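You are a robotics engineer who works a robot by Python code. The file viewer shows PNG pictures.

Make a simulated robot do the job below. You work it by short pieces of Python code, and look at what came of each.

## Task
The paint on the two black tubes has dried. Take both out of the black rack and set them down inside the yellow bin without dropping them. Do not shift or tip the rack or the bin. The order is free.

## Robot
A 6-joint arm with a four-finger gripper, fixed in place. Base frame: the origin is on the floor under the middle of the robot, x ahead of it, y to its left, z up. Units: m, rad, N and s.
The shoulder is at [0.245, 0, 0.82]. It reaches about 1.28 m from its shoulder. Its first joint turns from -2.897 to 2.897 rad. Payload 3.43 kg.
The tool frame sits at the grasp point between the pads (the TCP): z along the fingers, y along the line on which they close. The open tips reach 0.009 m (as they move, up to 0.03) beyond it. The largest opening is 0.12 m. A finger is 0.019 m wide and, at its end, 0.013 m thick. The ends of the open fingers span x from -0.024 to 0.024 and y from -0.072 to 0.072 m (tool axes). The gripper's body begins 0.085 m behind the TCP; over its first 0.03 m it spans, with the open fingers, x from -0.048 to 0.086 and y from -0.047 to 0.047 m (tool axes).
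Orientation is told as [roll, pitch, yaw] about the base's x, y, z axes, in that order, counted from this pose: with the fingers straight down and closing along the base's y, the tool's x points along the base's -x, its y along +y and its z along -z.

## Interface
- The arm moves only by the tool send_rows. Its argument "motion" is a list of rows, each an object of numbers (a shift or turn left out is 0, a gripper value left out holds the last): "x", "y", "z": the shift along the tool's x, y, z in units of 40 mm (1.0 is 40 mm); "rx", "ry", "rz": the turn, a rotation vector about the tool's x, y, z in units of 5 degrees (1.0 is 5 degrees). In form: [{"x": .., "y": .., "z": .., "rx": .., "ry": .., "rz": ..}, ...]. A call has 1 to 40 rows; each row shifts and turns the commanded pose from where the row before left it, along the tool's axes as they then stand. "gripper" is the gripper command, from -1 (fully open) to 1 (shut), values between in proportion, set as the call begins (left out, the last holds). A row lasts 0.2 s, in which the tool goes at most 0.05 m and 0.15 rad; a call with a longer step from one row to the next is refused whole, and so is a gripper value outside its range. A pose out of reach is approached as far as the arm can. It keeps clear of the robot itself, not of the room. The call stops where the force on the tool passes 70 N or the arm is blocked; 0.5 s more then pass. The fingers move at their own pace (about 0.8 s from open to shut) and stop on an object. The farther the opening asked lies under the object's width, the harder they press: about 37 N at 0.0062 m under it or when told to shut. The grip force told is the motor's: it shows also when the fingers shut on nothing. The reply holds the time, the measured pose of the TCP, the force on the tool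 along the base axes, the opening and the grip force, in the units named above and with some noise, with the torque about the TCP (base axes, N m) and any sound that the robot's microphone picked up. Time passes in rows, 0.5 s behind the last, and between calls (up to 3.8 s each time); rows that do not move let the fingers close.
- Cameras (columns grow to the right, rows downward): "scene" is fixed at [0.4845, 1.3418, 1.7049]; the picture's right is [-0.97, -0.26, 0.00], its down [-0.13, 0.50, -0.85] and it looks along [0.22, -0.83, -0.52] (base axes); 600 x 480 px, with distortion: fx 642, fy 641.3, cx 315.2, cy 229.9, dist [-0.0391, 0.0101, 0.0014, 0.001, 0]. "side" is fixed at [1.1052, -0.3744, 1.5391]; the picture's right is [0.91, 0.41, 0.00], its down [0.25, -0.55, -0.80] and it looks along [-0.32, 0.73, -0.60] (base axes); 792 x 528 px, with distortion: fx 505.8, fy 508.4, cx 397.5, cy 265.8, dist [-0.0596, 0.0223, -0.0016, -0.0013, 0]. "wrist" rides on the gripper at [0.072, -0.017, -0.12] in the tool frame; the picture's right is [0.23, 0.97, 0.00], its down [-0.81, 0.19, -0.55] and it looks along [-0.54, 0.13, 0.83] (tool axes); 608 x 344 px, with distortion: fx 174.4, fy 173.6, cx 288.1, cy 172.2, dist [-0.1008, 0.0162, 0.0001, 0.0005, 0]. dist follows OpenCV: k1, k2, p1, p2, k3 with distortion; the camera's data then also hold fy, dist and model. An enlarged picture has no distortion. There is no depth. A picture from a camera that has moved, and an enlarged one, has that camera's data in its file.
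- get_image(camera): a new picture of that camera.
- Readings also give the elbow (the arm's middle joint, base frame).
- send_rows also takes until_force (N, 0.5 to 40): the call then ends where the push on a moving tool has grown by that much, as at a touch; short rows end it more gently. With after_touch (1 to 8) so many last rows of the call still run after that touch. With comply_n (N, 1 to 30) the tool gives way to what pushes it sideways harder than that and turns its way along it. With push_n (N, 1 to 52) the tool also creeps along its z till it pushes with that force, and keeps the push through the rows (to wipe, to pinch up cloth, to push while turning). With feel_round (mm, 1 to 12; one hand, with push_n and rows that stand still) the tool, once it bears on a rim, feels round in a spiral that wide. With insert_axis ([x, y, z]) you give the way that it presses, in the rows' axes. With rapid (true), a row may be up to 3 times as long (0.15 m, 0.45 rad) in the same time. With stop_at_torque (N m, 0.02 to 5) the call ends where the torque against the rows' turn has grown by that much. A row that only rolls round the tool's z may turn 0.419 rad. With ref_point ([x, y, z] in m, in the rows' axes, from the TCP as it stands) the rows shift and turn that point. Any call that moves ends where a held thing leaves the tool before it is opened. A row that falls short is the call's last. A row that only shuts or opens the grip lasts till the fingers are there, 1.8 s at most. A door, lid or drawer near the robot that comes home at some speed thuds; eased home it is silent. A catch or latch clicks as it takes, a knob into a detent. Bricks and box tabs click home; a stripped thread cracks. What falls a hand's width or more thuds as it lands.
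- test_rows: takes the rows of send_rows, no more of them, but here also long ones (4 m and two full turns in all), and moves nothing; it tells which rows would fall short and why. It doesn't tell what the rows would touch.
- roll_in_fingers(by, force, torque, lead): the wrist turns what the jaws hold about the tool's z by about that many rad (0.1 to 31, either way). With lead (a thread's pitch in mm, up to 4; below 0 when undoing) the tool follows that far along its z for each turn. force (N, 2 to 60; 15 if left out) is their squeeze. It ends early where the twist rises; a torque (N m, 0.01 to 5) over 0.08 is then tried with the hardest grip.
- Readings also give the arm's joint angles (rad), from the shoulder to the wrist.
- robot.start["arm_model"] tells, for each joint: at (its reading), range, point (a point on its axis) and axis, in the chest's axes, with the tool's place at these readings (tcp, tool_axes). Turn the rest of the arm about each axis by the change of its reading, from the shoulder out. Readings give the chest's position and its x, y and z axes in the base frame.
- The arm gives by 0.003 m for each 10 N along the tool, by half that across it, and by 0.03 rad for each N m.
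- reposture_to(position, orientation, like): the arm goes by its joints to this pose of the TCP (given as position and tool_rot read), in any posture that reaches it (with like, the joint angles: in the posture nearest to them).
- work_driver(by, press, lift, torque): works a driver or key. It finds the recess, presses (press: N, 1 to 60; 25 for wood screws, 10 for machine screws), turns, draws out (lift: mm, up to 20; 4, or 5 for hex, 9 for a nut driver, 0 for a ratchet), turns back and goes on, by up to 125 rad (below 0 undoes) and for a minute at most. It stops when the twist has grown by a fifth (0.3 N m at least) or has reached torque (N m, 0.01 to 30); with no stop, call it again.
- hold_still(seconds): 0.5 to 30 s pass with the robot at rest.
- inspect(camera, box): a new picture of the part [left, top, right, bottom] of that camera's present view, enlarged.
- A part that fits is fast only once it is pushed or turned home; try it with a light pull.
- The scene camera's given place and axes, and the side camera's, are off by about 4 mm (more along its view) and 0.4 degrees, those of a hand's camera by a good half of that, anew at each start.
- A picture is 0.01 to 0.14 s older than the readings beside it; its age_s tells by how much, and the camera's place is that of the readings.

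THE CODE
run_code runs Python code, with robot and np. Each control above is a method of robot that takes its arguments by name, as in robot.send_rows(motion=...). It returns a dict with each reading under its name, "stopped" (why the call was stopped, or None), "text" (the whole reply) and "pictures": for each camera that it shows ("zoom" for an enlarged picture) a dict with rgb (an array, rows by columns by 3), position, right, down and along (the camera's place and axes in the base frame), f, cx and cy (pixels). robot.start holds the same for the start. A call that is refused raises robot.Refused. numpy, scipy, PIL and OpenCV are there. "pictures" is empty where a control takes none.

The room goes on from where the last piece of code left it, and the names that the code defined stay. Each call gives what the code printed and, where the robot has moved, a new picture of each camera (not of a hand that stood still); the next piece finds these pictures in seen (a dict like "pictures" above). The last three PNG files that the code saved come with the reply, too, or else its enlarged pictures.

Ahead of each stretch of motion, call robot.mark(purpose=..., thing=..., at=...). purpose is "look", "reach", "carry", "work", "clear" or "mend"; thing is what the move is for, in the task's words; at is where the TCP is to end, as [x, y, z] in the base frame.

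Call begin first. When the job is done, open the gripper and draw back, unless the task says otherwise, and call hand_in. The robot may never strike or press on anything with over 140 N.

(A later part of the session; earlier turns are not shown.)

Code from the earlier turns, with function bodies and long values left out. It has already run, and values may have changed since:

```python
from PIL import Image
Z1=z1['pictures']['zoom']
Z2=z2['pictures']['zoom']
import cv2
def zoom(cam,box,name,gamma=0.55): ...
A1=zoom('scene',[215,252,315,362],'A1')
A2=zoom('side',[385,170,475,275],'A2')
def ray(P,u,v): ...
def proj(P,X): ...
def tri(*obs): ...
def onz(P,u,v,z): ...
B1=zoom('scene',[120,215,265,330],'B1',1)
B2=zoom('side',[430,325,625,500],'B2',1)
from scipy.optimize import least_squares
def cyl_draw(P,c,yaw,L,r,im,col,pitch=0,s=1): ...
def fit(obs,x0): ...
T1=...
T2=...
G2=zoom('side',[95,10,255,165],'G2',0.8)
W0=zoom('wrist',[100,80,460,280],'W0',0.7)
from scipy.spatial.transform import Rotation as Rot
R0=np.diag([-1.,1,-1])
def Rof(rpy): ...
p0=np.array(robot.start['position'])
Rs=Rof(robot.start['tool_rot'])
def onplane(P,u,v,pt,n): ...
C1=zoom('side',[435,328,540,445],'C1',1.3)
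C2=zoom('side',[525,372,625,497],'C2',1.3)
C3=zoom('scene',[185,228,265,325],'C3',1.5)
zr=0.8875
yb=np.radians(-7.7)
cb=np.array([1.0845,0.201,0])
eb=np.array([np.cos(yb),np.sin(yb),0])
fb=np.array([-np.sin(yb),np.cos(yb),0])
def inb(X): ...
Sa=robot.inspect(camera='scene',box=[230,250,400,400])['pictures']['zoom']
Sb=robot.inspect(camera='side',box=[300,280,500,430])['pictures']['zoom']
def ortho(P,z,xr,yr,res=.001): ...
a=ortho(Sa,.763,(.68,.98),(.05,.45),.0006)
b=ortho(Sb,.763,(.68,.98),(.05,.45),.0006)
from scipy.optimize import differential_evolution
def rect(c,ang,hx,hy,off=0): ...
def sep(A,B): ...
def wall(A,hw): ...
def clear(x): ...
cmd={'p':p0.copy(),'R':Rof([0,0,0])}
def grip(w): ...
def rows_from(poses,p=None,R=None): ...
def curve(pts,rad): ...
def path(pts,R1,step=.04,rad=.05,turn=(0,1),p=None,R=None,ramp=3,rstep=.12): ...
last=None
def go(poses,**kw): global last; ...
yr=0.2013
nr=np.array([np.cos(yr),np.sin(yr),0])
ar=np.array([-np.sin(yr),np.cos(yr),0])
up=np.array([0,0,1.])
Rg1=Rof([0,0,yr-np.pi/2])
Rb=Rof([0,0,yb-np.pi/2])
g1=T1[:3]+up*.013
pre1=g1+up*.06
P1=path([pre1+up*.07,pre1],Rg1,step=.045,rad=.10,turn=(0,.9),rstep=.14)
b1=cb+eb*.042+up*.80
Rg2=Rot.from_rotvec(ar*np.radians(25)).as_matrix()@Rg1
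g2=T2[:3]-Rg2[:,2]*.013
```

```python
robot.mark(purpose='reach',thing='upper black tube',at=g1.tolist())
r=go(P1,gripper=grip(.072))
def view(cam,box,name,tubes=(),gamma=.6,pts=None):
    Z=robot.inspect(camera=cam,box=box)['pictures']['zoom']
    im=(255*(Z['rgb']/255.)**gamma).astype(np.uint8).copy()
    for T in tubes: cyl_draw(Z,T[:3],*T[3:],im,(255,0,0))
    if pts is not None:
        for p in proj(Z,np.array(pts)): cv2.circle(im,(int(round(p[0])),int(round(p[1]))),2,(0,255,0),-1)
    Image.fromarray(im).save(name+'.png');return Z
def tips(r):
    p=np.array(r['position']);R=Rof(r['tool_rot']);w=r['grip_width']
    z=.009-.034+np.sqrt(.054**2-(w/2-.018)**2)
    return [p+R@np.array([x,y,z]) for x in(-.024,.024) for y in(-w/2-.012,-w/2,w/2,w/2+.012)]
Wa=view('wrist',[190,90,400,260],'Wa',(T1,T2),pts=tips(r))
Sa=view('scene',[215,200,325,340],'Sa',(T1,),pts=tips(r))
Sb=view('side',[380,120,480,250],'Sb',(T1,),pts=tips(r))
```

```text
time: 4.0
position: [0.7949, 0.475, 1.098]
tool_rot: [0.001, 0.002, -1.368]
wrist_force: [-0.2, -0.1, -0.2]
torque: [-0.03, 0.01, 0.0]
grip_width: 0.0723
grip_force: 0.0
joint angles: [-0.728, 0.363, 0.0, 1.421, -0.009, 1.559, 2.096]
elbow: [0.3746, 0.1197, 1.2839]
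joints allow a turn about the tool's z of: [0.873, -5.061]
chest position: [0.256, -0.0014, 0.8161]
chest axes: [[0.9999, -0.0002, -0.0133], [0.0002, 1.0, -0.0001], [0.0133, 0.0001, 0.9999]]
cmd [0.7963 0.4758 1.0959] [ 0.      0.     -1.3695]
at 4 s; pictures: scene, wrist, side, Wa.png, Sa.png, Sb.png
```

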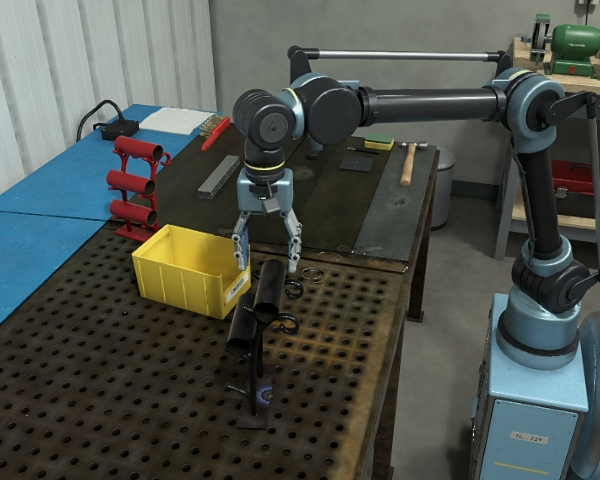

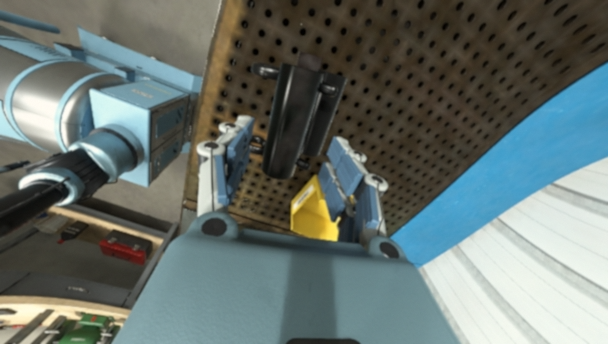

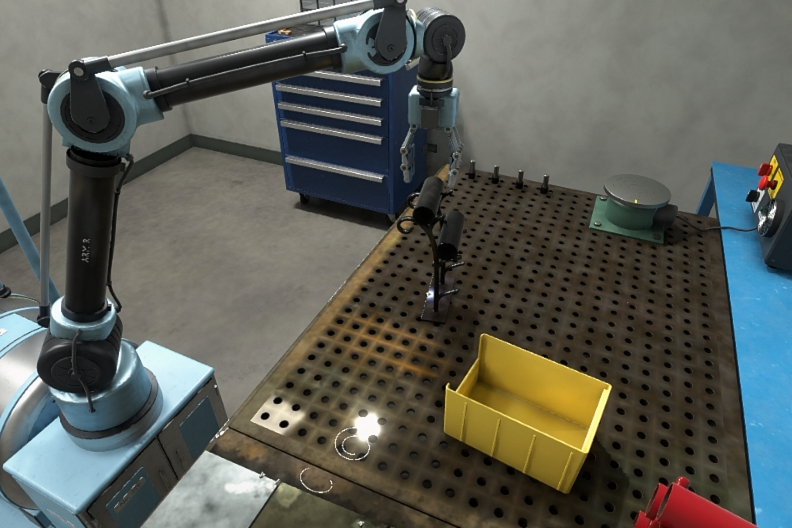

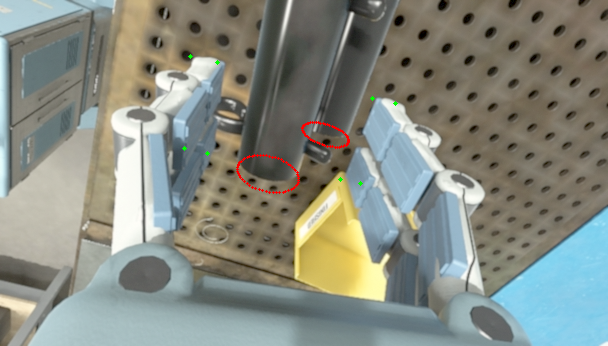

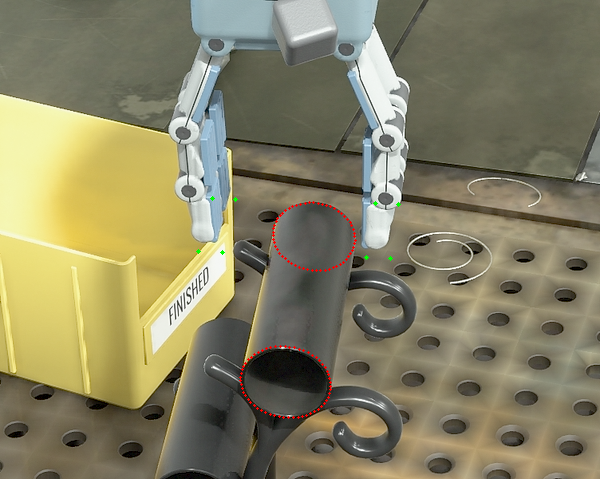

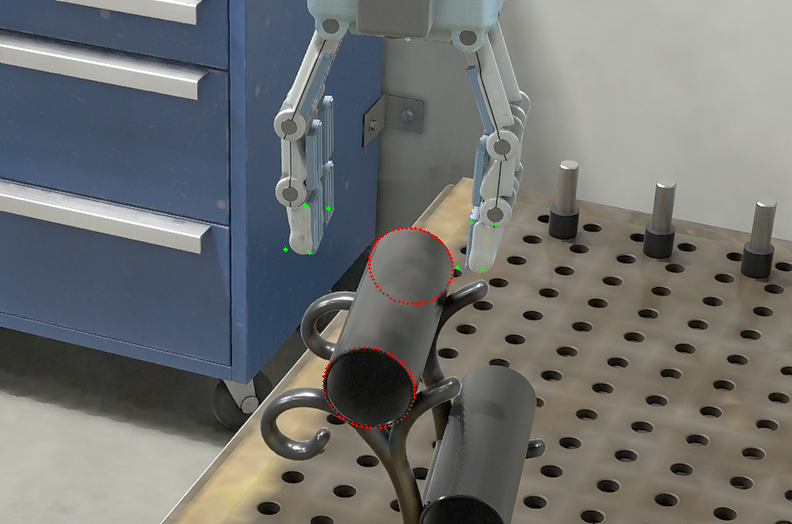

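```python
def handfit(r,obs):
    p=np.array(r['position']);R=Rof(r['tool_rot'])
    def res(x):
        out=[]
        for P,sx,uvs in obs:
            M=[(x[3],-.087),(x[4],x[5]),(x[6],x[7])];k=0
            for y,z in M:
                for sy in(1,-1):
                    if uvs[k] is not None: out+=list(proj(P,p+x[:3]+R@np.array([sx*.026,sy*y,z]))[0]-uvs[k])
                    k+=1
        return out
    s=least_squares(res,[0,0,0,.03,.048,-.04,.048,-.01]);print(s.x,s.fun.round(1),'tool',R.T@s.x[:3]);return s.x
h=handfit(r,[(Sa,1,[(215,45),(346,49),(183,132),(386,140),(189,191),(386,199)]),(Sb,-1,[(468,38),(331,25),(502,147),(289,127),(496,215),(290,194)])])
p=np.array(r['position']);R=Rof(r['tool_rot'])
for n,P,uv,x in [('tip',Sa,(213,243),.024),('tip',Sa,(370,249),.024),('tip',Sb,(308,254),-.024),('tip',Sb,(474,271),-.024),('padtop',Sb,(312,204),-.024)]:
    print(n,R.T@(onplane(P,*uv,p+h[:3]+R[:,0]*x,R[:,0])-p-h[:3]))
for n,uv in [('base',(145,273)),('base',(492,322)),('mid',(141,115)),('mid',(463,181)),('dist',(177,76)),('dist',(421,130))]:
    print(n,R.T@(onplane(Wa,*uv,p+R[:,0]*.026,R[:,0])-p))
Wb=view('wrist',[210,40,390,200],'Wb',(T1,T2),pts=tips(r))
```

```text
[ 0.0046 -0.0045  0.0045  0.031   0.0495 -0.0369  0.0489 -0.0028] [-2.2 -0.2 -2.7 -0.5 -2.3  1.3 -1.9 -0.5 -2.7  1.1 -2.  -0.6 -2.  -0.5
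 -2.7  1.1 -2.1 -0.6 -1.9 -0.1 -2.4 -0.6 -2.   0.3] tool [-0.0053  0.0036 -0.0045]
tip [0.024  0.0376 0.0287]
tip [ 0.024  -0.0413  0.0292]
tip [-0.024  -0.0393  0.0288]
tip [-0.024   0.0413  0.0288]
padtop [-0.024  -0.0377  0.0021]
base [ 0.026  -0.0274 -0.0873]
base [ 0.026   0.0333 -0.0871]
mid [ 0.026  -0.0458 -0.0381]
mid [ 0.026   0.0512 -0.0384]
dist [ 0.026  -0.0453 -0.0049]
dist [ 0.026   0.0493 -0.0049]
at 4 s; pictures: Wb.png
```

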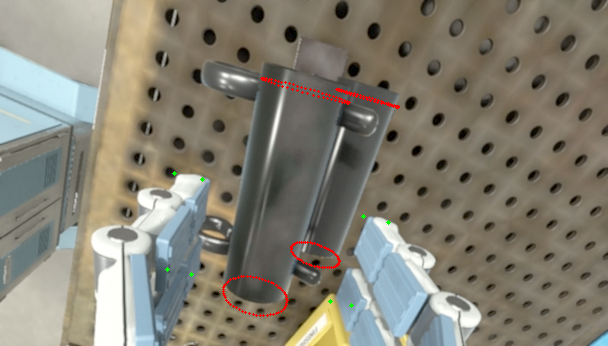

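```python
gi=robot.get_image(camera='wrist');print(gi['text']);print(gi.keys())
print(Wa['position'],Wb['position'],r['pictures']['wrist']['position'] if r['pictures'] else None)
Pw=robot.start['pictures']['wrist']
Cw=Rs.T@np.stack([Pw['right'],Pw['down'],Pw['along']],1);tw=Rs.T@(Pw['position']-p0);print(tw)
def toolpose(W):
    C=np.stack([W['right'],W['down'],W['along']],1);R=Rot.from_matrix(C@np.linalg.inv(Cw)).as_matrix()
    return W['position']-R@tw,R
for W in(W0,Wa,Wb):
    q,Q=toolpose(W);print(q,Rot.from_matrix(Q@R0).as_euler('xyz'))
Wc=view('wrist',[245,45,355,115],'Wc');Wd=view('wrist',[235,120,345,190],'Wd')
```

```text
taken
dict_keys(['stopped', 'text', 'taken', 'pictures'])
[0.7653 0.5425 1.2191] [0.7653 0.5425 1.2191] None
[ 0.0724 -0.0169 -0.1197]
[0.486  0.1994 1.2233] [0.003 0.001 0.001]
[0.7969 0.4755 1.0992] [ 0.0042  0.0035 -1.3675]
[0.7969 0.4755 1.0992] [ 0.0042  0.0035 -1.3675]
at 4 s; pictures: Wc.png, Wd.png
```

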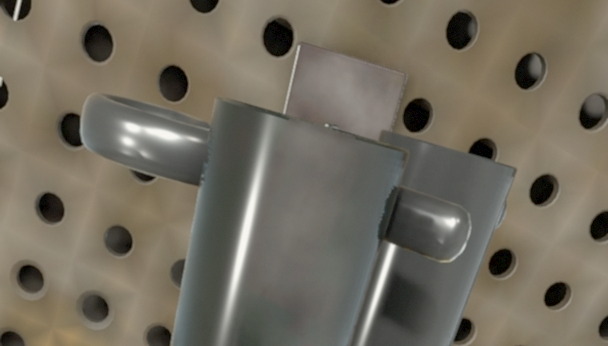

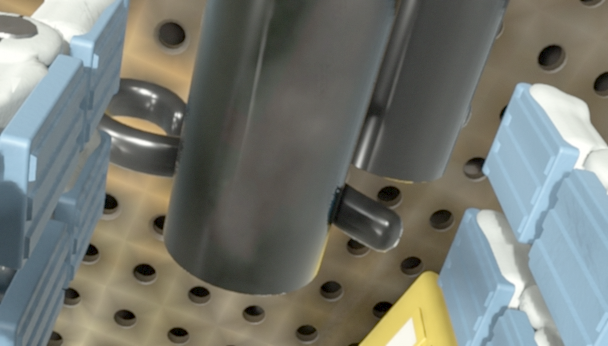

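```python
print(np.array([robot.get_image(camera='wrist')['pictures']['wrist']['position'] for i in range(5)]))
tw=np.array([.072,-.017,-.12]);Cw=Rot.from_matrix(Cw).as_matrix()
# stations: tool pose prior, opening
ST=[(p0,Rs,.1196),((np.array(r['position'])+toolpose(Wa)[0])/2,Rof(r['tool_rot']),.0723)]
# knuckle obs: (station, cam, picture, side, [base+,base-,mid+,mid-,dist+,dist-])
KN=[(0,'side',G2,-1,[None,(403,246),(577,255),(352,353),(590,324),(375,429)]),
    (0,'wrist',W0,1,[(477,280),(208,241),(533,209),(99,127),(481,158),(162,89)]),
    (1,'scene',Sa,1,[(215,45),(346,49),(183,132),(386,140),(189,191),(386,199)]),
    (1,'side',Sb,-1,[(468,38),(331,25),(502,147),(289,127),(496,215),(290,194)]),
    (1,'wrist',Wa,1,[(492,322),(145,273),(463,181),(141,115),(421,130),(177,76)])]
# point features
PT={'foot+y+x':[('scene',0,Z1,231,447),('side',0,Z2,474,342),('wrist',1,Wc,407,73)],
    'foot+y-x':[('scene',0,Z1,303,449),('wrist',1,Wc,299,42)],
    'foot-y-x':[('scene',0,Z1,327,294),('side',0,Z2,368,474)],
    'tip+y':[('scene',0,A1,213,239),('side',0,A2,500,108),('wrist',1,Wc,442,232)],
    'tip-y':[('scene',0,A1,249,93),('side',0,A2,465,230),('wrist',1,Wd,382,230)],
    'b1':[('scene',0,C3,283,231),('side',0,C1,363,38)],'b2':[('scene',0,C3,414,86),('side',0,C1,221,245)],
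    'b3':[('scene',0,B1,49,166),('side',0,B2,641,180)],'b4':[('scene',0,B1,197,40),('side',0,B2,570,381)],
    'b5':[('scene',0,B1,537,120),('side',0,B2,150,185),('wrist',1,Wa,295,279)]}
RIM=[(0,'scene',A1,1,[(248,258),(305,214),(361,262),(305,306)]),(0,'scene',A1,-1,[(338,31),(310,37),(375,45),(390,68),(293,54)]),(0,'side',A2,-1,[(307,228),(360,180),(420,230),(366,279)]),(0,'side',A2,1,[(415,32),(385,40),(450,45),(467,72)]),
 (1,'scene',A1,1,[(132,408),(185,369),(241,415),(188,453)]),(1,'scene',A1,-1,[(228,178),(200,185),(255,183),(187,198)]),(1,'side',A2,-1,[(426,404),(478,361),(536,410),(484,454)]),(1,'side',A2,1,[(520,202),(495,208),(552,214),(570,242)]),
 (0,'wrist',Wc,1,[(216,98),(409,152)]),(1,'wrist',Wc,1,[(381,130),(517,168)]),(0,'wrist',Wd,-1,[(167,248),(205,283),(258,294),(305,285)]),(1,'wrist',Wd,-1,[(385,177),(420,182),(440,177)])]
SIL=[(0,Wc,[(215,105),(193,230),(172,340),(408,158),(357,340)]),(0,Wd,[(205,5),(167,230),(396,5),(350,170),(322,262)]),(1,Wc,[(516,173),(456,340)]),(1,Wd,[(508,5),(446,168)])]
def camfix(cam,P,x,st):
    Q=dict(P);k={'scene':0,'side':6,'wrist':12}[cam];dt=x[k:k+3];dR=Rot.from_rotvec(x[k+3:k+6]).as_matrix()
    if cam=='wrist':
        p,R=st;C=R@dR@Cw;Q['position']=p+R@(tw+dt)
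    else:
        C=dR@np.stack([P['right'],P['down'],P['along']],1);Q['position']=P['position']+dt
    Q['right'],Q['down'],Q['along']=C.T;return Q
th=np.linspace(0,2*np.pi,720)
def bundle():
    ns=len(ST);names=list(PT)
    X0=[tri(*[(P,u,v) for c,s,P,u,v in PT[n]])[0] for n in names]
    x0=np.r_[np.zeros(18),[.0305,-.088,.0125,.054,.034,.026],T1[:4],T2[:4],[.1263,.0224],np.zeros(6*ns),np.ravel(X0)]
    def un(x): return [(ST[i][0]+x[34+6*i:37+6*i],Rot.from_rotvec(x[37+6*i:40+6*i]).as_matrix()@ST[i][1]) for i in range(ns)]
    def res(x):
        S=un(x);o=list(x[:18]/np.r_[[.004]*3,[.005]*3,[.004]*3,[.005]*3,[.002]*3,[.003]*3])+list(x[34:34+6*ns]/np.tile([.001]*3+[.002]*3,ns))
        yb_,zb,off,l1,l2,xs=x[18:24];o+=[(xs-.026)/.001,(zb+.088)/.004]
        for s,cam,P,sx,uvs in KN:
            Q=camfix(cam,P,x,S[s]);ym=ST[s][2]/2+off;zm=zb+np.sqrt(l1**2-(ym-yb_)**2);k=0
            for y,z in((yb_,zb),(ym,zm),(ym,zm+l2)):
                for sy in(1,-1):
                    if uvs[k] is not None:o+=list((proj(Q,S[s][0]+S[s][1]@np.array([sx*xs,sy*y,z]))[0]-uvs[k])/(2.5 if cam=='wrist' else 1))
                    k+=1
        for i,n in enumerate(names):
            X=x[34+6*ns+3*i:][:3]
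            for cam,s,P,u,v in PT[n]: o+=list((proj(camfix(cam,P,x,S[s]),X)[0]-(u,v))/1.5)
        L,rr=x[32:34]
        for t,cam,P,e,pts in RIM:
            T=x[24+4*t:28+4*t];a=np.array([-np.sin(T[3]),np.cos(T[3]),0]);n=np.array([np.cos(T[3]),np.sin(T[3]),0])
            uv=proj(camfix(cam,P,x,S[1]),T[:3]+e*L/2*a+rr*(np.outer(np.cos(th),n)+np.outer(np.sin(th),up)))
            o+=[np.linalg.norm(uv-q,axis=1).min()/1.2 for q in pts]
        for t,P,pts in SIL:
            T=x[24+4*t:28+4*t];a=np.array([-np.sin(T[3]),np.cos(T[3]),0]);Q=camfix('wrist',P,x,S[1])
            for q in pts:
                c,d=ray(Q,*q);m=np.cross(d,a);o.append((abs((c-T[:3])@m)/np.linalg.norm(m)-rr)/.0004)
        return np.array(o)
    s=least_squares(res,x0,x_scale=.002,loss='soft_l1',max_nfev=60);x=s.x
    print('rms',np.sqrt((s.fun**2).mean()),'max',np.abs(s.fun).max());print('cams',x[:18].reshape(3,6));print('hand',x[18:24]);print('tubes',x[24:32].reshape(2,4),x[32:34]);print('st',x[34:34+6*ns].reshape(-1,6))
    for i,n in enumerate(names):print(n,x[34+6*ns+3*i:][:3],x[34+6*ns+3*i:][:3]-X0[i])
    return x,un(x)
xb,S=bundle()
print('tube1 in tool',S[1][1].T@(xb[24:27]-S[1][0]),S[1][0])
```

```text
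[[0.7653 0.5425 1.2191]
 [0.7653 0.5425 1.2191]
 [0.7653 0.5425 1.2191]
 [0.7653 0.5425 1.2191]
 [0.7653 0.5425 1.2191]]
rms 0.5850813913118967 max 3.1730614336474177
cams [[-0.0016  0.0062  0.0002  0.0009  0.0052  0.0013]
 [-0.0018  0.003  -0.0065  0.004  -0.0003  0.003 ]
 [ 0.0005 -0.0014 -0.0013 -0.0036 -0.0005 -0.0004]]
hand [ 0.031  -0.0869  0.0132  0.0534  0.0343  0.025 ]
tubes [[0.7926 0.481  1.0193 0.203 ]
 [0.841  0.4936 0.941  0.2011]] [0.1269 0.0223]
st [[ 0.0002 -0.0001  0.0001  0.0001 -0.0002 -0.0005]
 [ 0.     -0.0003  0.0001 -0.0006 -0.0004 -0.0003]]
foot+y+x [0.833  0.5832 0.7636] [-0.003   0.0025 -0.0038]
foot+y-x [0.779  0.5716 0.7647] [-0.0017 -0.0007 -0.0121]
foot-y-x [0.8136 0.4054 0.7636] [-0.0044  0.0059 -0.0041]
tip+y [0.8191 0.537  1.017 ] [-0.0025  0.0014 -0.0035]
tip-y [0.8395 0.439  1.0169] [-0.0022  0.0008 -0.0027]
b1 [0.9745 0.2861 0.8831] [-0.0037  0.006  -0.0046]
b2 [0.9581 0.1596 0.8842] [-0.0033  0.0055 -0.0048]
b3 [1.2057 0.2654 0.8823] [-0.0035  0.0071 -0.0052]
b4 [1.1861 0.1193 0.8832] [-0.0032  0.0065 -0.0055]
b5 [0.9573 0.149  0.8829] [-0.0025  0.0023 -0.0016]
tube1 in tool [ 0.0063 -0.0022  0.0793] [0.7959 0.4752 1.0986]
at 4 s; pictures: none, as the robot has not moved
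```

```python
T1c=np.r_[xb[24:28],xb[32:34]];T2c=np.r_[xb[28:32],xb[32:34]]
cmd['p']=S[1][0].copy()
g1=T1c[:3]+up*.015
r=go(path([g1+up*.03,g1],Rg1,step=.02,rad=.02,ramp=2),gripper=grip(.060))
def fx(cam,P,r=None):
    return camfix(cam,P,xb,toolpose(P) if cam=='wrist' else None)
def view(cam,box,name,tubes=(),gamma=.6,pts=None):
    Z=robot.inspect(camera=cam,box=box)['pictures']['zoom'];Z=fx(cam,Z)
    im=(255*(Z['rgb']/255.)**gamma).astype(np.uint8).copy()
    for T in tubes: cyl_draw(Z,T[:3],*T[3:],im,(255,0,0))
    if pts is not None:
        for p in proj(Z,np.array(pts)): cv2.circle(im,(int(round(p[0])),int(round(p[1]))),2,(0,255,0),-1)
    Image.fromarray(im).save(name+'.png');return Z
Wa2=view('wrist',[200,25,400,185],'Wa',(T1c,T2c),pts=tips(r))
Sa2=view('scene',[220,240,320,345],'Sa',(T1c,),pts=tips(r))
Sb2=view('side',[385,150,475,245],'Sb',(T1c,),pts=tips(r))
print(toolpose(Wa2)[0])
```

```text
time: 5.2
position: [0.791, 0.4824, 1.0343]
tool_rot: [0.001, 0.002, -1.368]
wrist_force: [0.1, 0.1, -0.9]
torque: [0.01, -0.02, 0.0]
grip_width: 0.0603
grip_force: 0.0
joint angles: [-0.738, 0.356, 0.0, 1.573, -0.009, 1.559, 2.107]
elbow: [0.3756, 0.119, 1.2865]
joints allow a turn about the tool's z of: [0.873, -5.061]
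chest position: [0.2561, -0.0014, 0.8161]
chest axes: [[0.9999, -0.0002, -0.0134], [0.0002, 1.0, -0.0001], [0.0134, 0.0001, 0.9999]]
cmd [0.7926 0.481  1.0343] [ 0.      0.     -1.3695]
[0.7891 0.4819 1.0334]
at 5 s; pictures: scene, wrist, side, Wa.png, Sa.png, Sb.png
```

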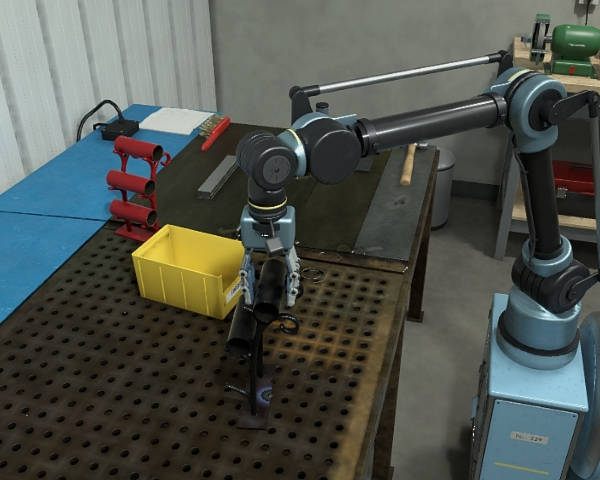

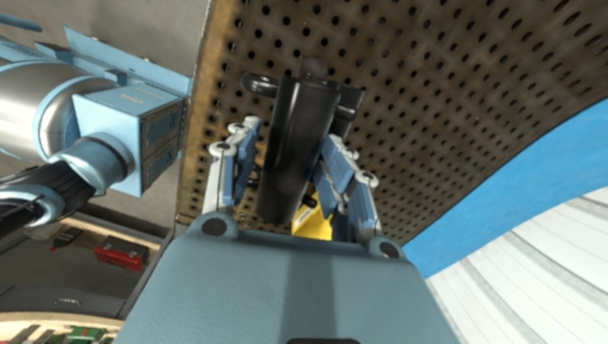

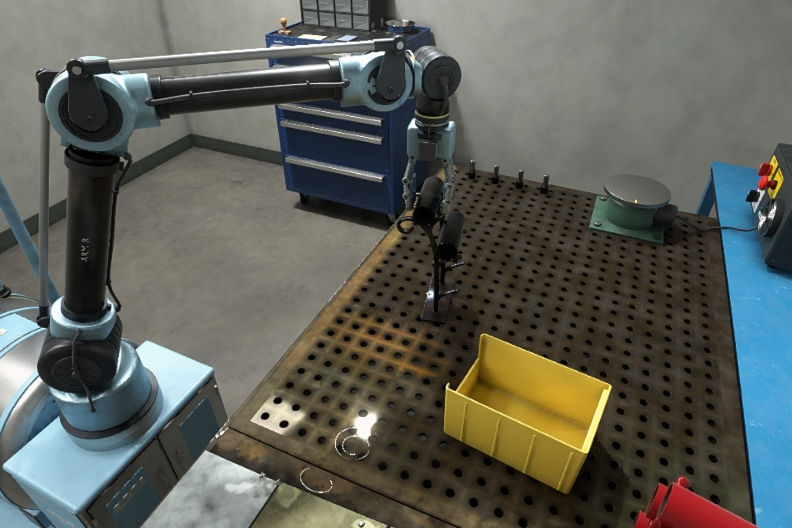

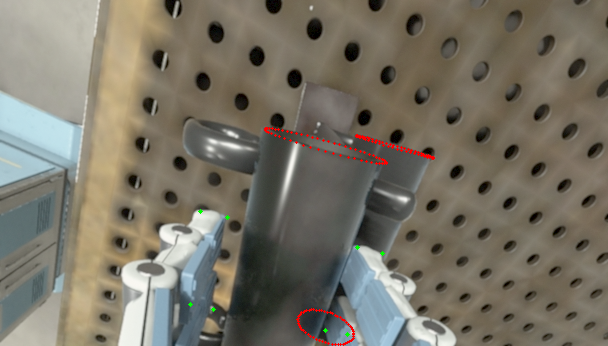

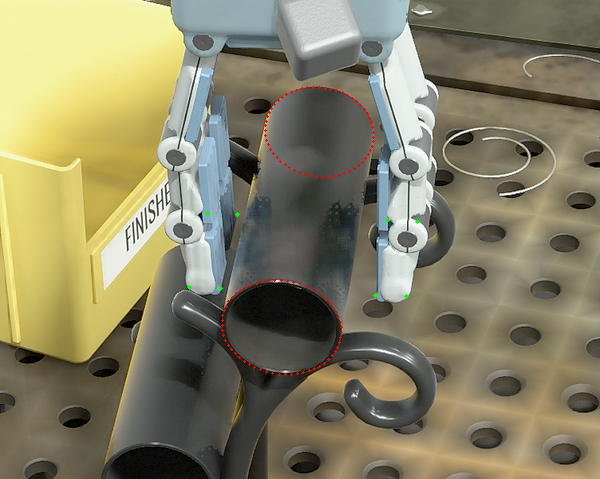

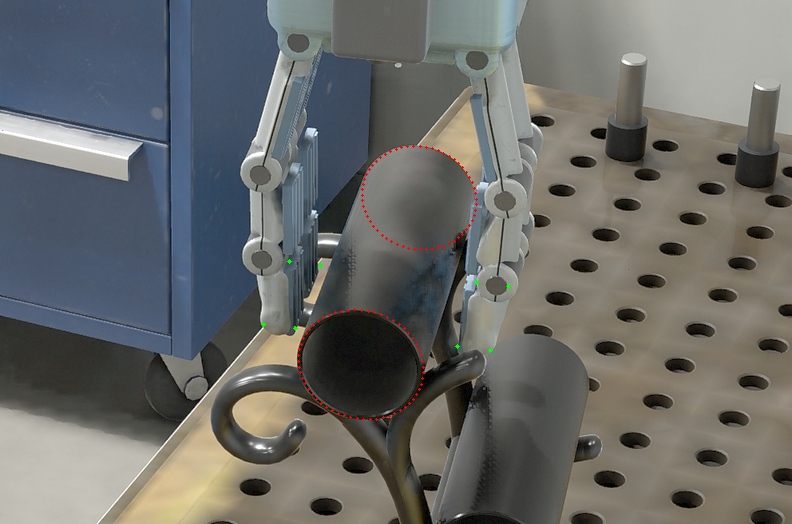

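```python
def handpos(r,obs):
    p=np.array(r['position']);R=Rof(r['tool_rot']);yb_,zb,off,l1,l2,xs=xb[18:24]
    def res(x):
        o=[];ym=x[3]/2+off;zm=zb+np.sqrt(l1**2-(ym-yb_)**2)
        for P,sx,uvs in obs:
            k=0
            for y,z in((yb_,zb),(ym,zm),(ym,zm+l2)):
                for sy in(1,-1):
                    if uvs[k] is not None:o+=list(proj(P,x[:3]+R@np.array([sx*xs,sy*y,z]))[0]-uvs[k])
                    k+=1
        return np.array(o+[(x[3]-r['grip_width'])/.002])
    s=least_squares(res,np.r_[p,r['grip_width']]);print(s.x,s.fun.round(1));return s.x[:3],R
hp,hR=handpos(r,[(Sa2,1,[(203,43),(371,48),(176,158),(408,166),(182,230),(407,239)]),(Sb2,-1,[(477,61),(298,43),(504,201),(259,175),(496,286),(261,260)])])
print(hR.T@(T1c[:3]-hp))
```

```text
[0.7911 0.482  1.0335 0.0603] [-0.1 -0.9  1.1  0.2  0.9 -0.8 -0.5 -0.1 -0.4  0.8  1.5  0.7  0.1 -0.7
 -0.2  0.  -0.4 -0.2  2.1  0.3  1.6  0.5 -0.9  0.3 -0. ]
[-0.0013  0.0012  0.0142]
at 5 s; pictures: none, as the robot has not moved
```

```python
cmd['p']=hp.copy()
q=hp+hR@np.array([-.001,.001,0])
r=go([(q,Rg1)]*3,gripper=grip(.036))
Wa2=view('wrist',[200,25,400,185],'Wa',(T1c,T2c))
Sa2=view('scene',[220,240,320,365],'Sa',(T1c,T2c))
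Sb2=view('side',[385,150,475,265],'Sb',(T1c,T2c))
```

```text
time: 6.3
position: [0.7933, 0.4809, 1.0331]
tool_rot: [-0.001, 0.002, -1.368]
wrist_force: [-1.6, 0.2, 0.2]
mean force: [-0.44, 0.39, 0.29]
torque: [0.19, 0.03, 0.11]
grip_width: 0.0441
grip_force: 36.6
joint angles: [-0.737, 0.358, 0.0, 1.571, -0.007, 1.56, 2.105]
elbow: [0.3752, 0.118, 1.2844]
joints allow a turn about the tool's z of: [0.873, -5.061]
chest position: [0.256, -0.0014, 0.8161]
chest axes: [[0.9999, -0.0001, -0.0133], [0.0001, 1.0, -0.0001], [0.0133, 0.0001, 0.9999]]
cmd [0.7923 0.4812 1.0335] [ 0.      0.     -1.3695]
at 6 s; pictures: scene, wrist, side, Wa.png, Sa.png, Sb.png
```

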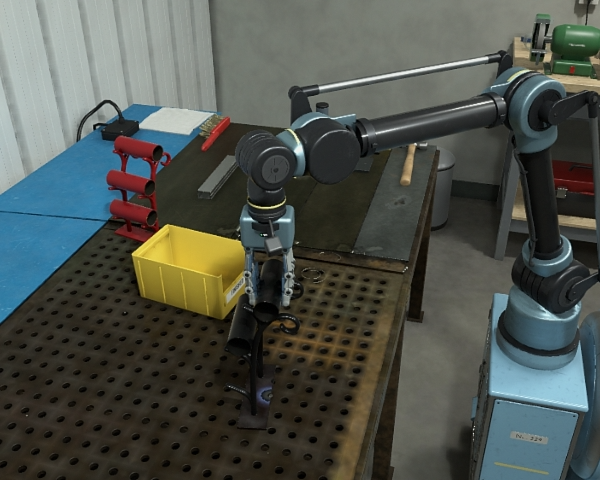

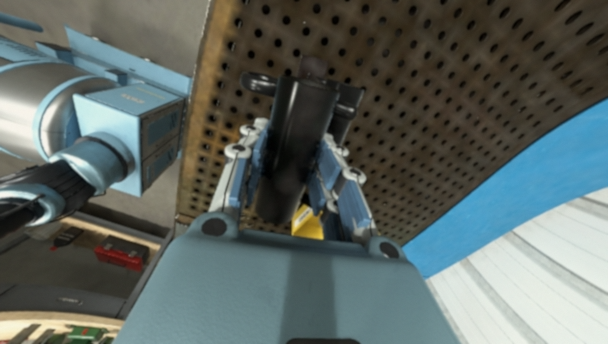

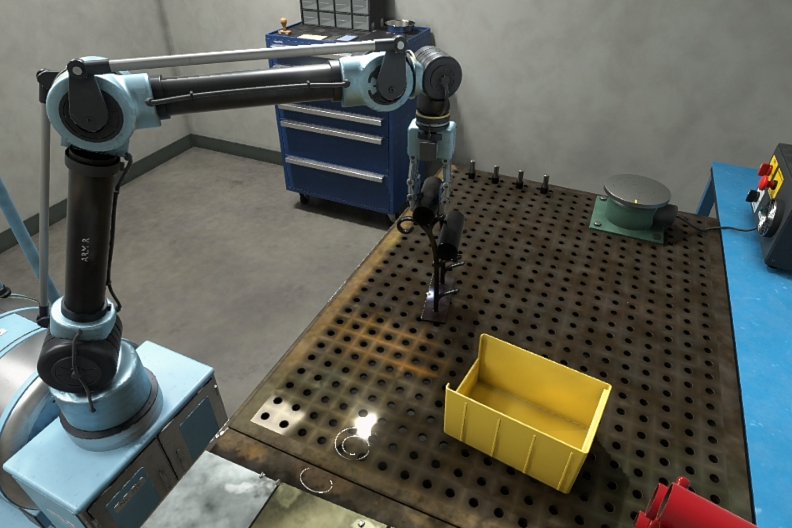

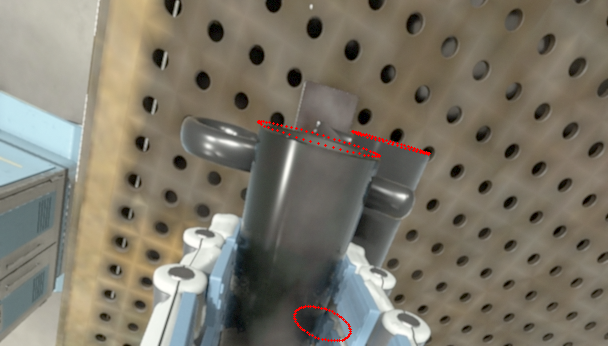

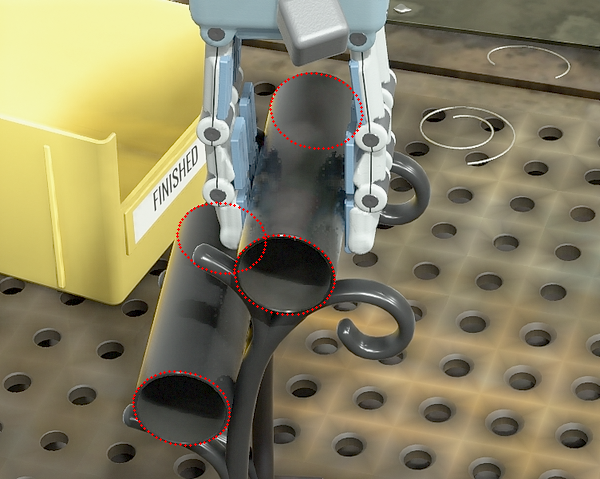

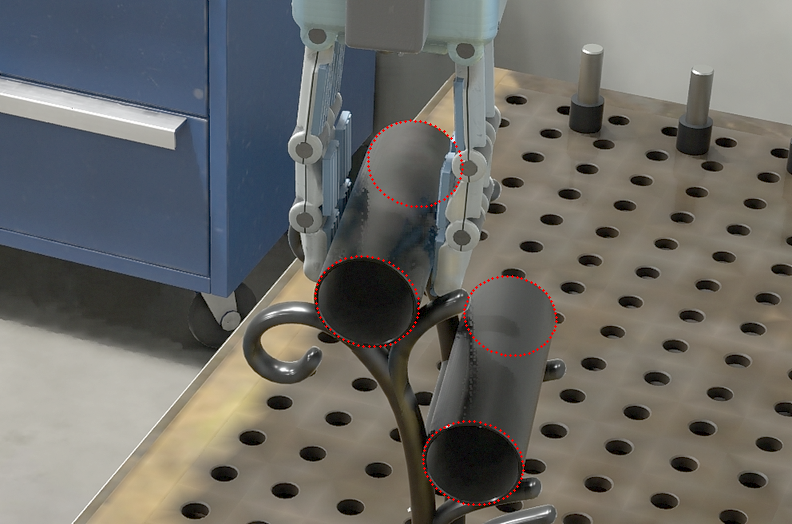

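```python
zr=.8827
E={'+':[onz(fx('side',C1),*p,zr) for p in[(390,28),(600,114),(791,191)]]+[onz(fx('side',C2),530,51,zr)]+[onz(fx('scene',B1),*p,zr) for p in[(55,169),(400,259)]],
   '-':[onz(fx('side',C1),*p,zr) for p in[(225,275),(500,404)]]+[onz(fx('side',C2),420,330,zr)]+[onz(fx('scene',B1),*p,zr) for p in[(203,41),(530,118)]]}
fits=[np.polyfit([inb(X)[0] for X in E[k]],[inb(X)[1] for X in E[k]],1) for k in E];print(fits)
back=np.mean([inb(onz(fx('side',C2),*p,zr))[0] for p in[(542,70),(452,330)]]);print(back)
m=np.mean(fits,0);cb=cb+fb*m[1]+eb*(back-.117);yb+=m[0]
eb=np.array([np.cos(yb),np.sin(yb),0]);fb=np.array([-np.sin(yb),np.cos(yb),0]);Rb=Rof([0,0,yb-np.pi/2]);print(cb,np.degrees(yb))
b1=cb+eb*.042
P2=path([cmd['p']+up*.08,b1+up*1.01,b1+up*.932],Rb,step=.04,rad=[.045,.06],turn=(.15,.85),ramp=4)
t=robot.test_rows(motion=rows_from(P2))['text'];print(len(P2),t)
if t.startswith('every'):
    robot.mark(purpose='carry',thing='upper black tube',at=(b1+up*.798).tolist())
    r=go(P2)
    binpts=[cb+eb*s+fb*t+up*zr for s in np.linspace(-.11,.11,12) for t in(-.0745,.0745)]
    Wa3=view('wrist',[160,20,440,240],'Wa',gamma=.8,pts=binpts)
    Sa3=view('scene',[120,175,255,295],'Sa',gamma=.8,pts=binpts)
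    Sb3=view('side',[480,270,640,460],'Sb',gamma=.8,pts=binpts)
```

```text
[array([-0.0004,  0.0812]), array([ 0.0011, -0.0686])]
0.11284772314587166
[1.0812 0.2078 0.    ] -7.681429729586107
18 every row is in reach
time: 10.4
position: [1.1235, 0.2019, 0.9319]
tool_rot: [0.004, 0.004, -1.704]
wrist_force: [0.7, 0.2, -2.6]
torque: [0.02, 0.0, 0.02]
grip_width: 0.0441
grip_force: 36.9
joint angles: [-0.23, 0.757, 0.0, 1.553, -0.002, 1.553, 1.934]
elbow: [0.579, 0.0773, 1.1815]
joints allow a turn about the tool's z of: [1.047, -4.887]
chest position: [0.2562, -0.0014, 0.8161]
chest axes: [[0.9999, -0.0001, -0.0136], [0.0001, 1.0, -0.0001], [0.0136, 0.0001, 0.9999]]
cmd [1.1229 0.2022 0.932 ] [ 0.      0.     -1.7049]
at 10 s; pictures: scene, wrist, side, Wa.png, Sa.png, Sb.png
```

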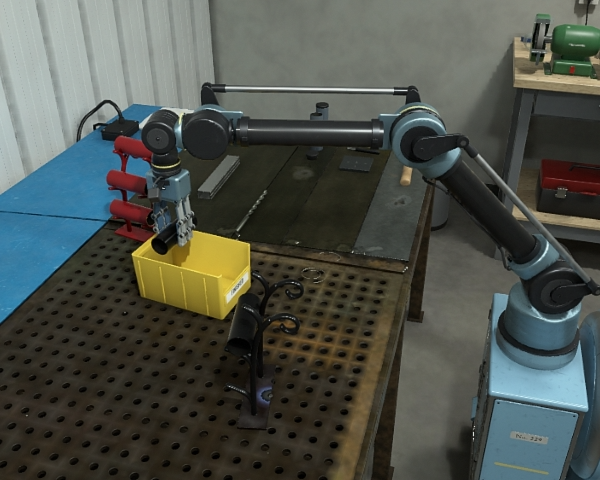

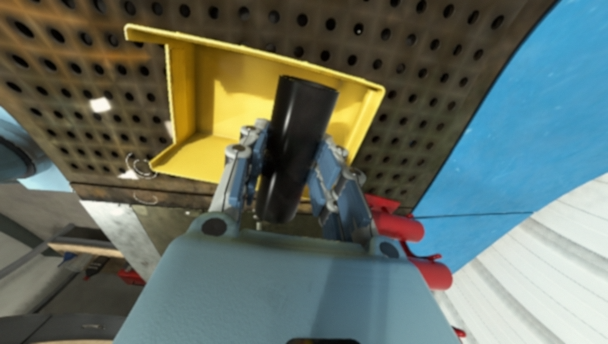

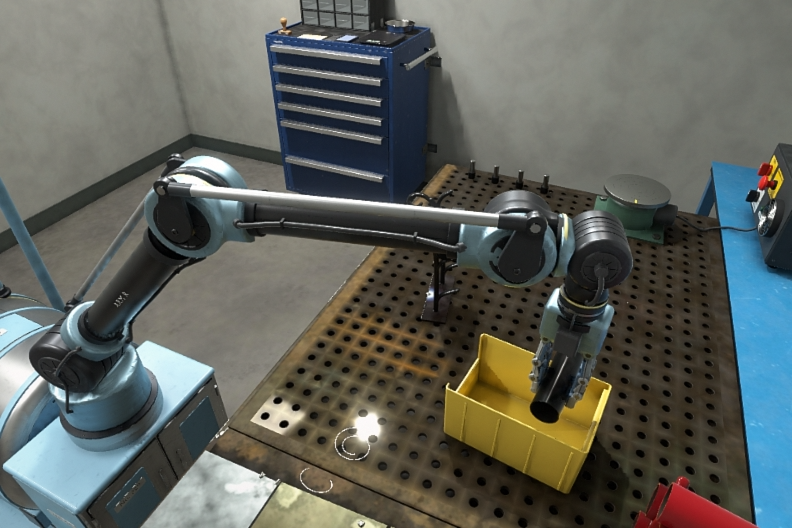

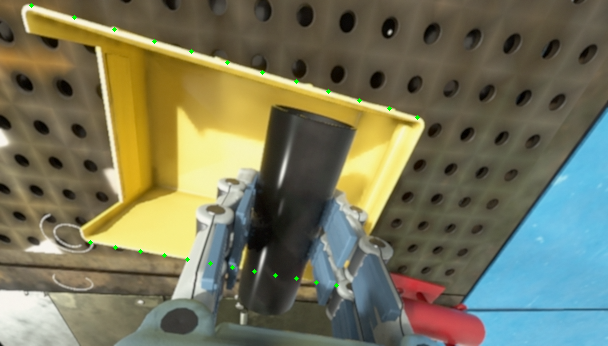

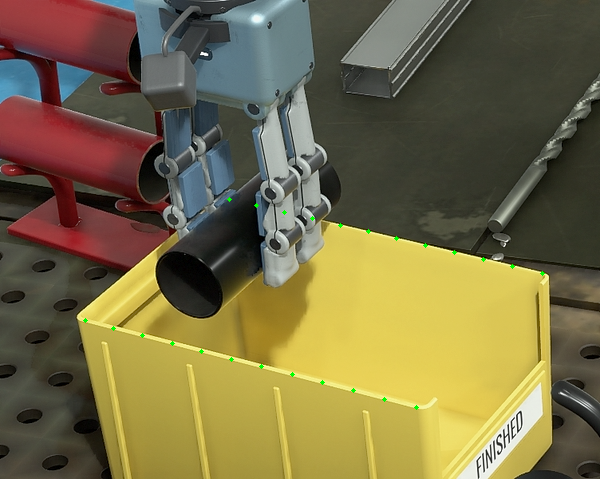

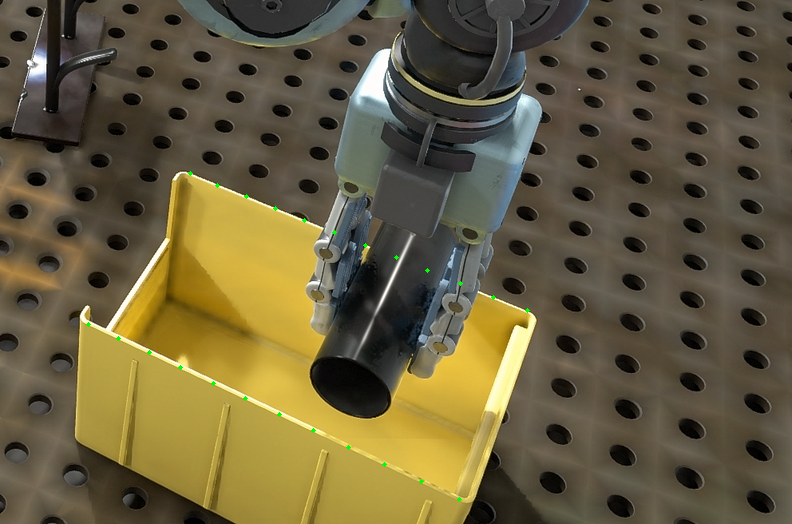

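```python
def tubefit(obs,x0,L=.1267,rr=.0223):
    def res(x):
        a=np.array([-np.sin(x[3])*np.cos(x[4]),np.cos(x[3])*np.cos(x[4]),np.sin(x[4])]);n=np.array([np.cos(x[3]),np.sin(x[3]),0]);w=np.cross(n,a);o=[x[4]/.02]
        for P,e,pts in obs:
            uv=proj(P,x[:3]+e*L/2*a+rr*(np.outer(np.cos(th),n)+np.outer(np.sin(th),w)))
            o+=[np.linalg.norm(uv-q,axis=1).min() for q in pts]
        return o
    s=least_squares(res,x0,x_scale=.002);print(s.x,s.fun.round(1));return s.x
Tn=np.r_[cmd['p']-up*.0142,yb,.1267,.0223]
Sa4=view('scene',[140,200,210,262],'Sa',(Tn,),gamma=.5)
Sb4=view('side',[520,350,600,430],'Sb',(Tn,),gamma=.5)
Wa4=view('wrist',[250,40,370,110],'Wa',(Tn,),gamma=.8,pts=binpts)
hp,hR=handpos(r,[(Sa3,1,[None,(253,111),(165,168),(268,194),(172,220),(273,245)]),(Sb3,-1,[(470,235),(350,188),(454,308),(327,255),(440,348),(318,294)])]);print(inb(hp))
```

```text
[1.1222 0.2026 0.9315 0.0428] [ 0.7 -1.   0.7  1.4  0.9 -0.   0.8  0.5  1.9  0.5  0.7 -0.8  1.2 -0.1
  0.8 -1.4  1.  -0.5  0.9  0.2  0.   1.9 -0.7]
[0.0413 0.0003 0.9315]
at 10 s; pictures: Sa.png, Sb.png, Wa.png
```

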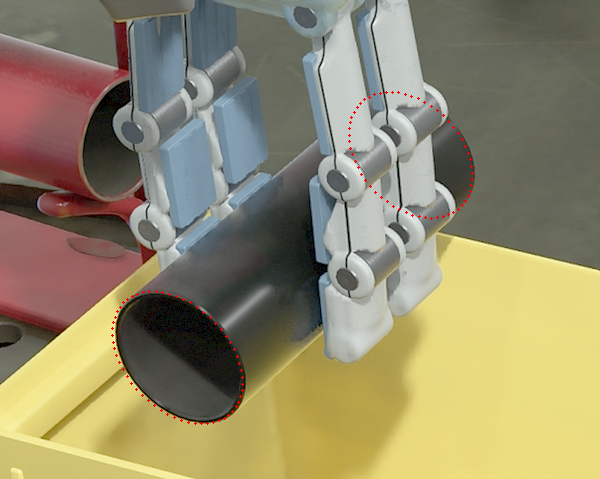

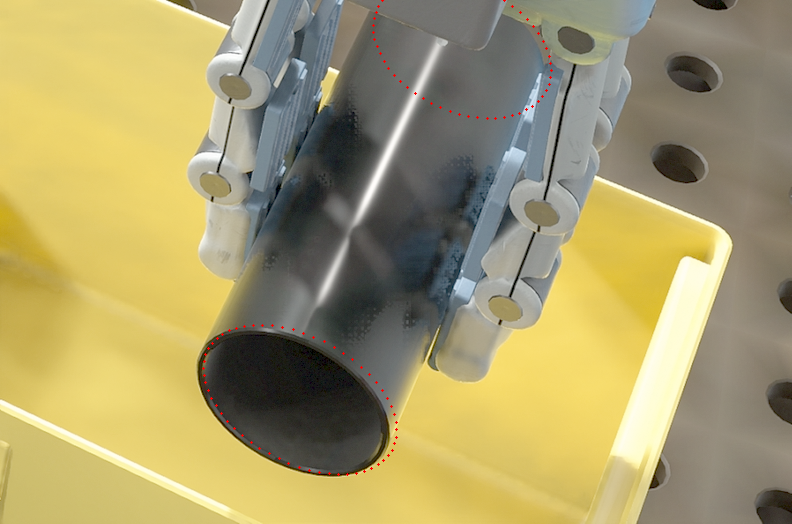

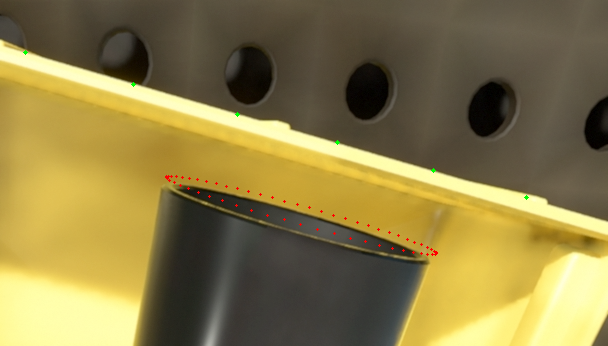

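```python
b1=cb+eb*.042+fb*.0008
r=go(path([b1+up*.90,b1+up*.818],Rb,step=.022,rad=.02,ramp=3))
f=np.array(r['wrist_force'])
if not r['stopped'] and np.hypot(f[0],f[1])<2.5 and f[2]<-1:
    r=go([(b1+up*z,Rb) for z in np.r_[.814,.810,.8065,np.arange(.804,.7905,-.002)]],until_force=2.5)
Wa4=view('wrist',[160,20,440,240],'Wa',gamma=.8)
Sb4=view('side',[440,320,630,500],'Sb',gamma=.9,pts=binpts)
Sa4=view('scene',[120,205,265,330],'Sa',gamma=.9,pts=binpts)
```

```text
time: 12.6
position: [1.1234, 0.2011, 0.8185]
tool_rot: [0.004, 0.004, -1.704]
wrist_force: [0.0, 0.4, -2.8]
torque: [0.03, -0.01, -0.04]
grip_width: 0.0441
grip_force: 37.0
joint angles: [-0.229, 0.792, 0.0, 1.785, -0.002, 1.553, 1.932]
elbow: [0.5901, 0.081, 1.1692]
joints allow a turn about the tool's z of: [1.047, -4.887]
chest position: [0.2562, -0.0014, 0.8161]
chest axes: [[0.9999, -0.0001, -0.0136], [0.0001, 1.0, -0.0001], [0.0136, 0.0001, 0.9999]]
cmd [1.123 0.203 0.818] [ 0.      0.     -1.7049]
time: 14.8
position: [1.1247, 0.2022, 0.7977]
tool_rot: [0.004, 0.004, -1.704]
wrist_force: [-0.2, -0.4, -0.4]
torque: [-0.15, 0.0, -0.02]
grip_width: 0.0441
grip_force: 36.4
joint angles: [-0.23, 0.805, 0.0, 1.82, -0.003, 1.553, 1.934]
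elbow: [0.5941, 0.0825, 1.1683]
joints allow a turn about the tool's z of: [1.047, -4.887]
chest position: [0.2562, -0.0014, 0.8161]
chest axes: [[0.9999, -0.0001, -0.0135], [0.0001, 1.0, 0.0], [0.0135, 0.0, 0.9999]]
stopped in row 9: the force on the tool changed by as much as was asked; the commanded pose now lies on the row's line, as far along as the tool got
cmd [1.1247 0.2022 0.7977] [ 0.004  0.004 -1.704]
at 15 s; pictures: scene, wrist, side, Wa.png, Sb.png, Sa.png
```

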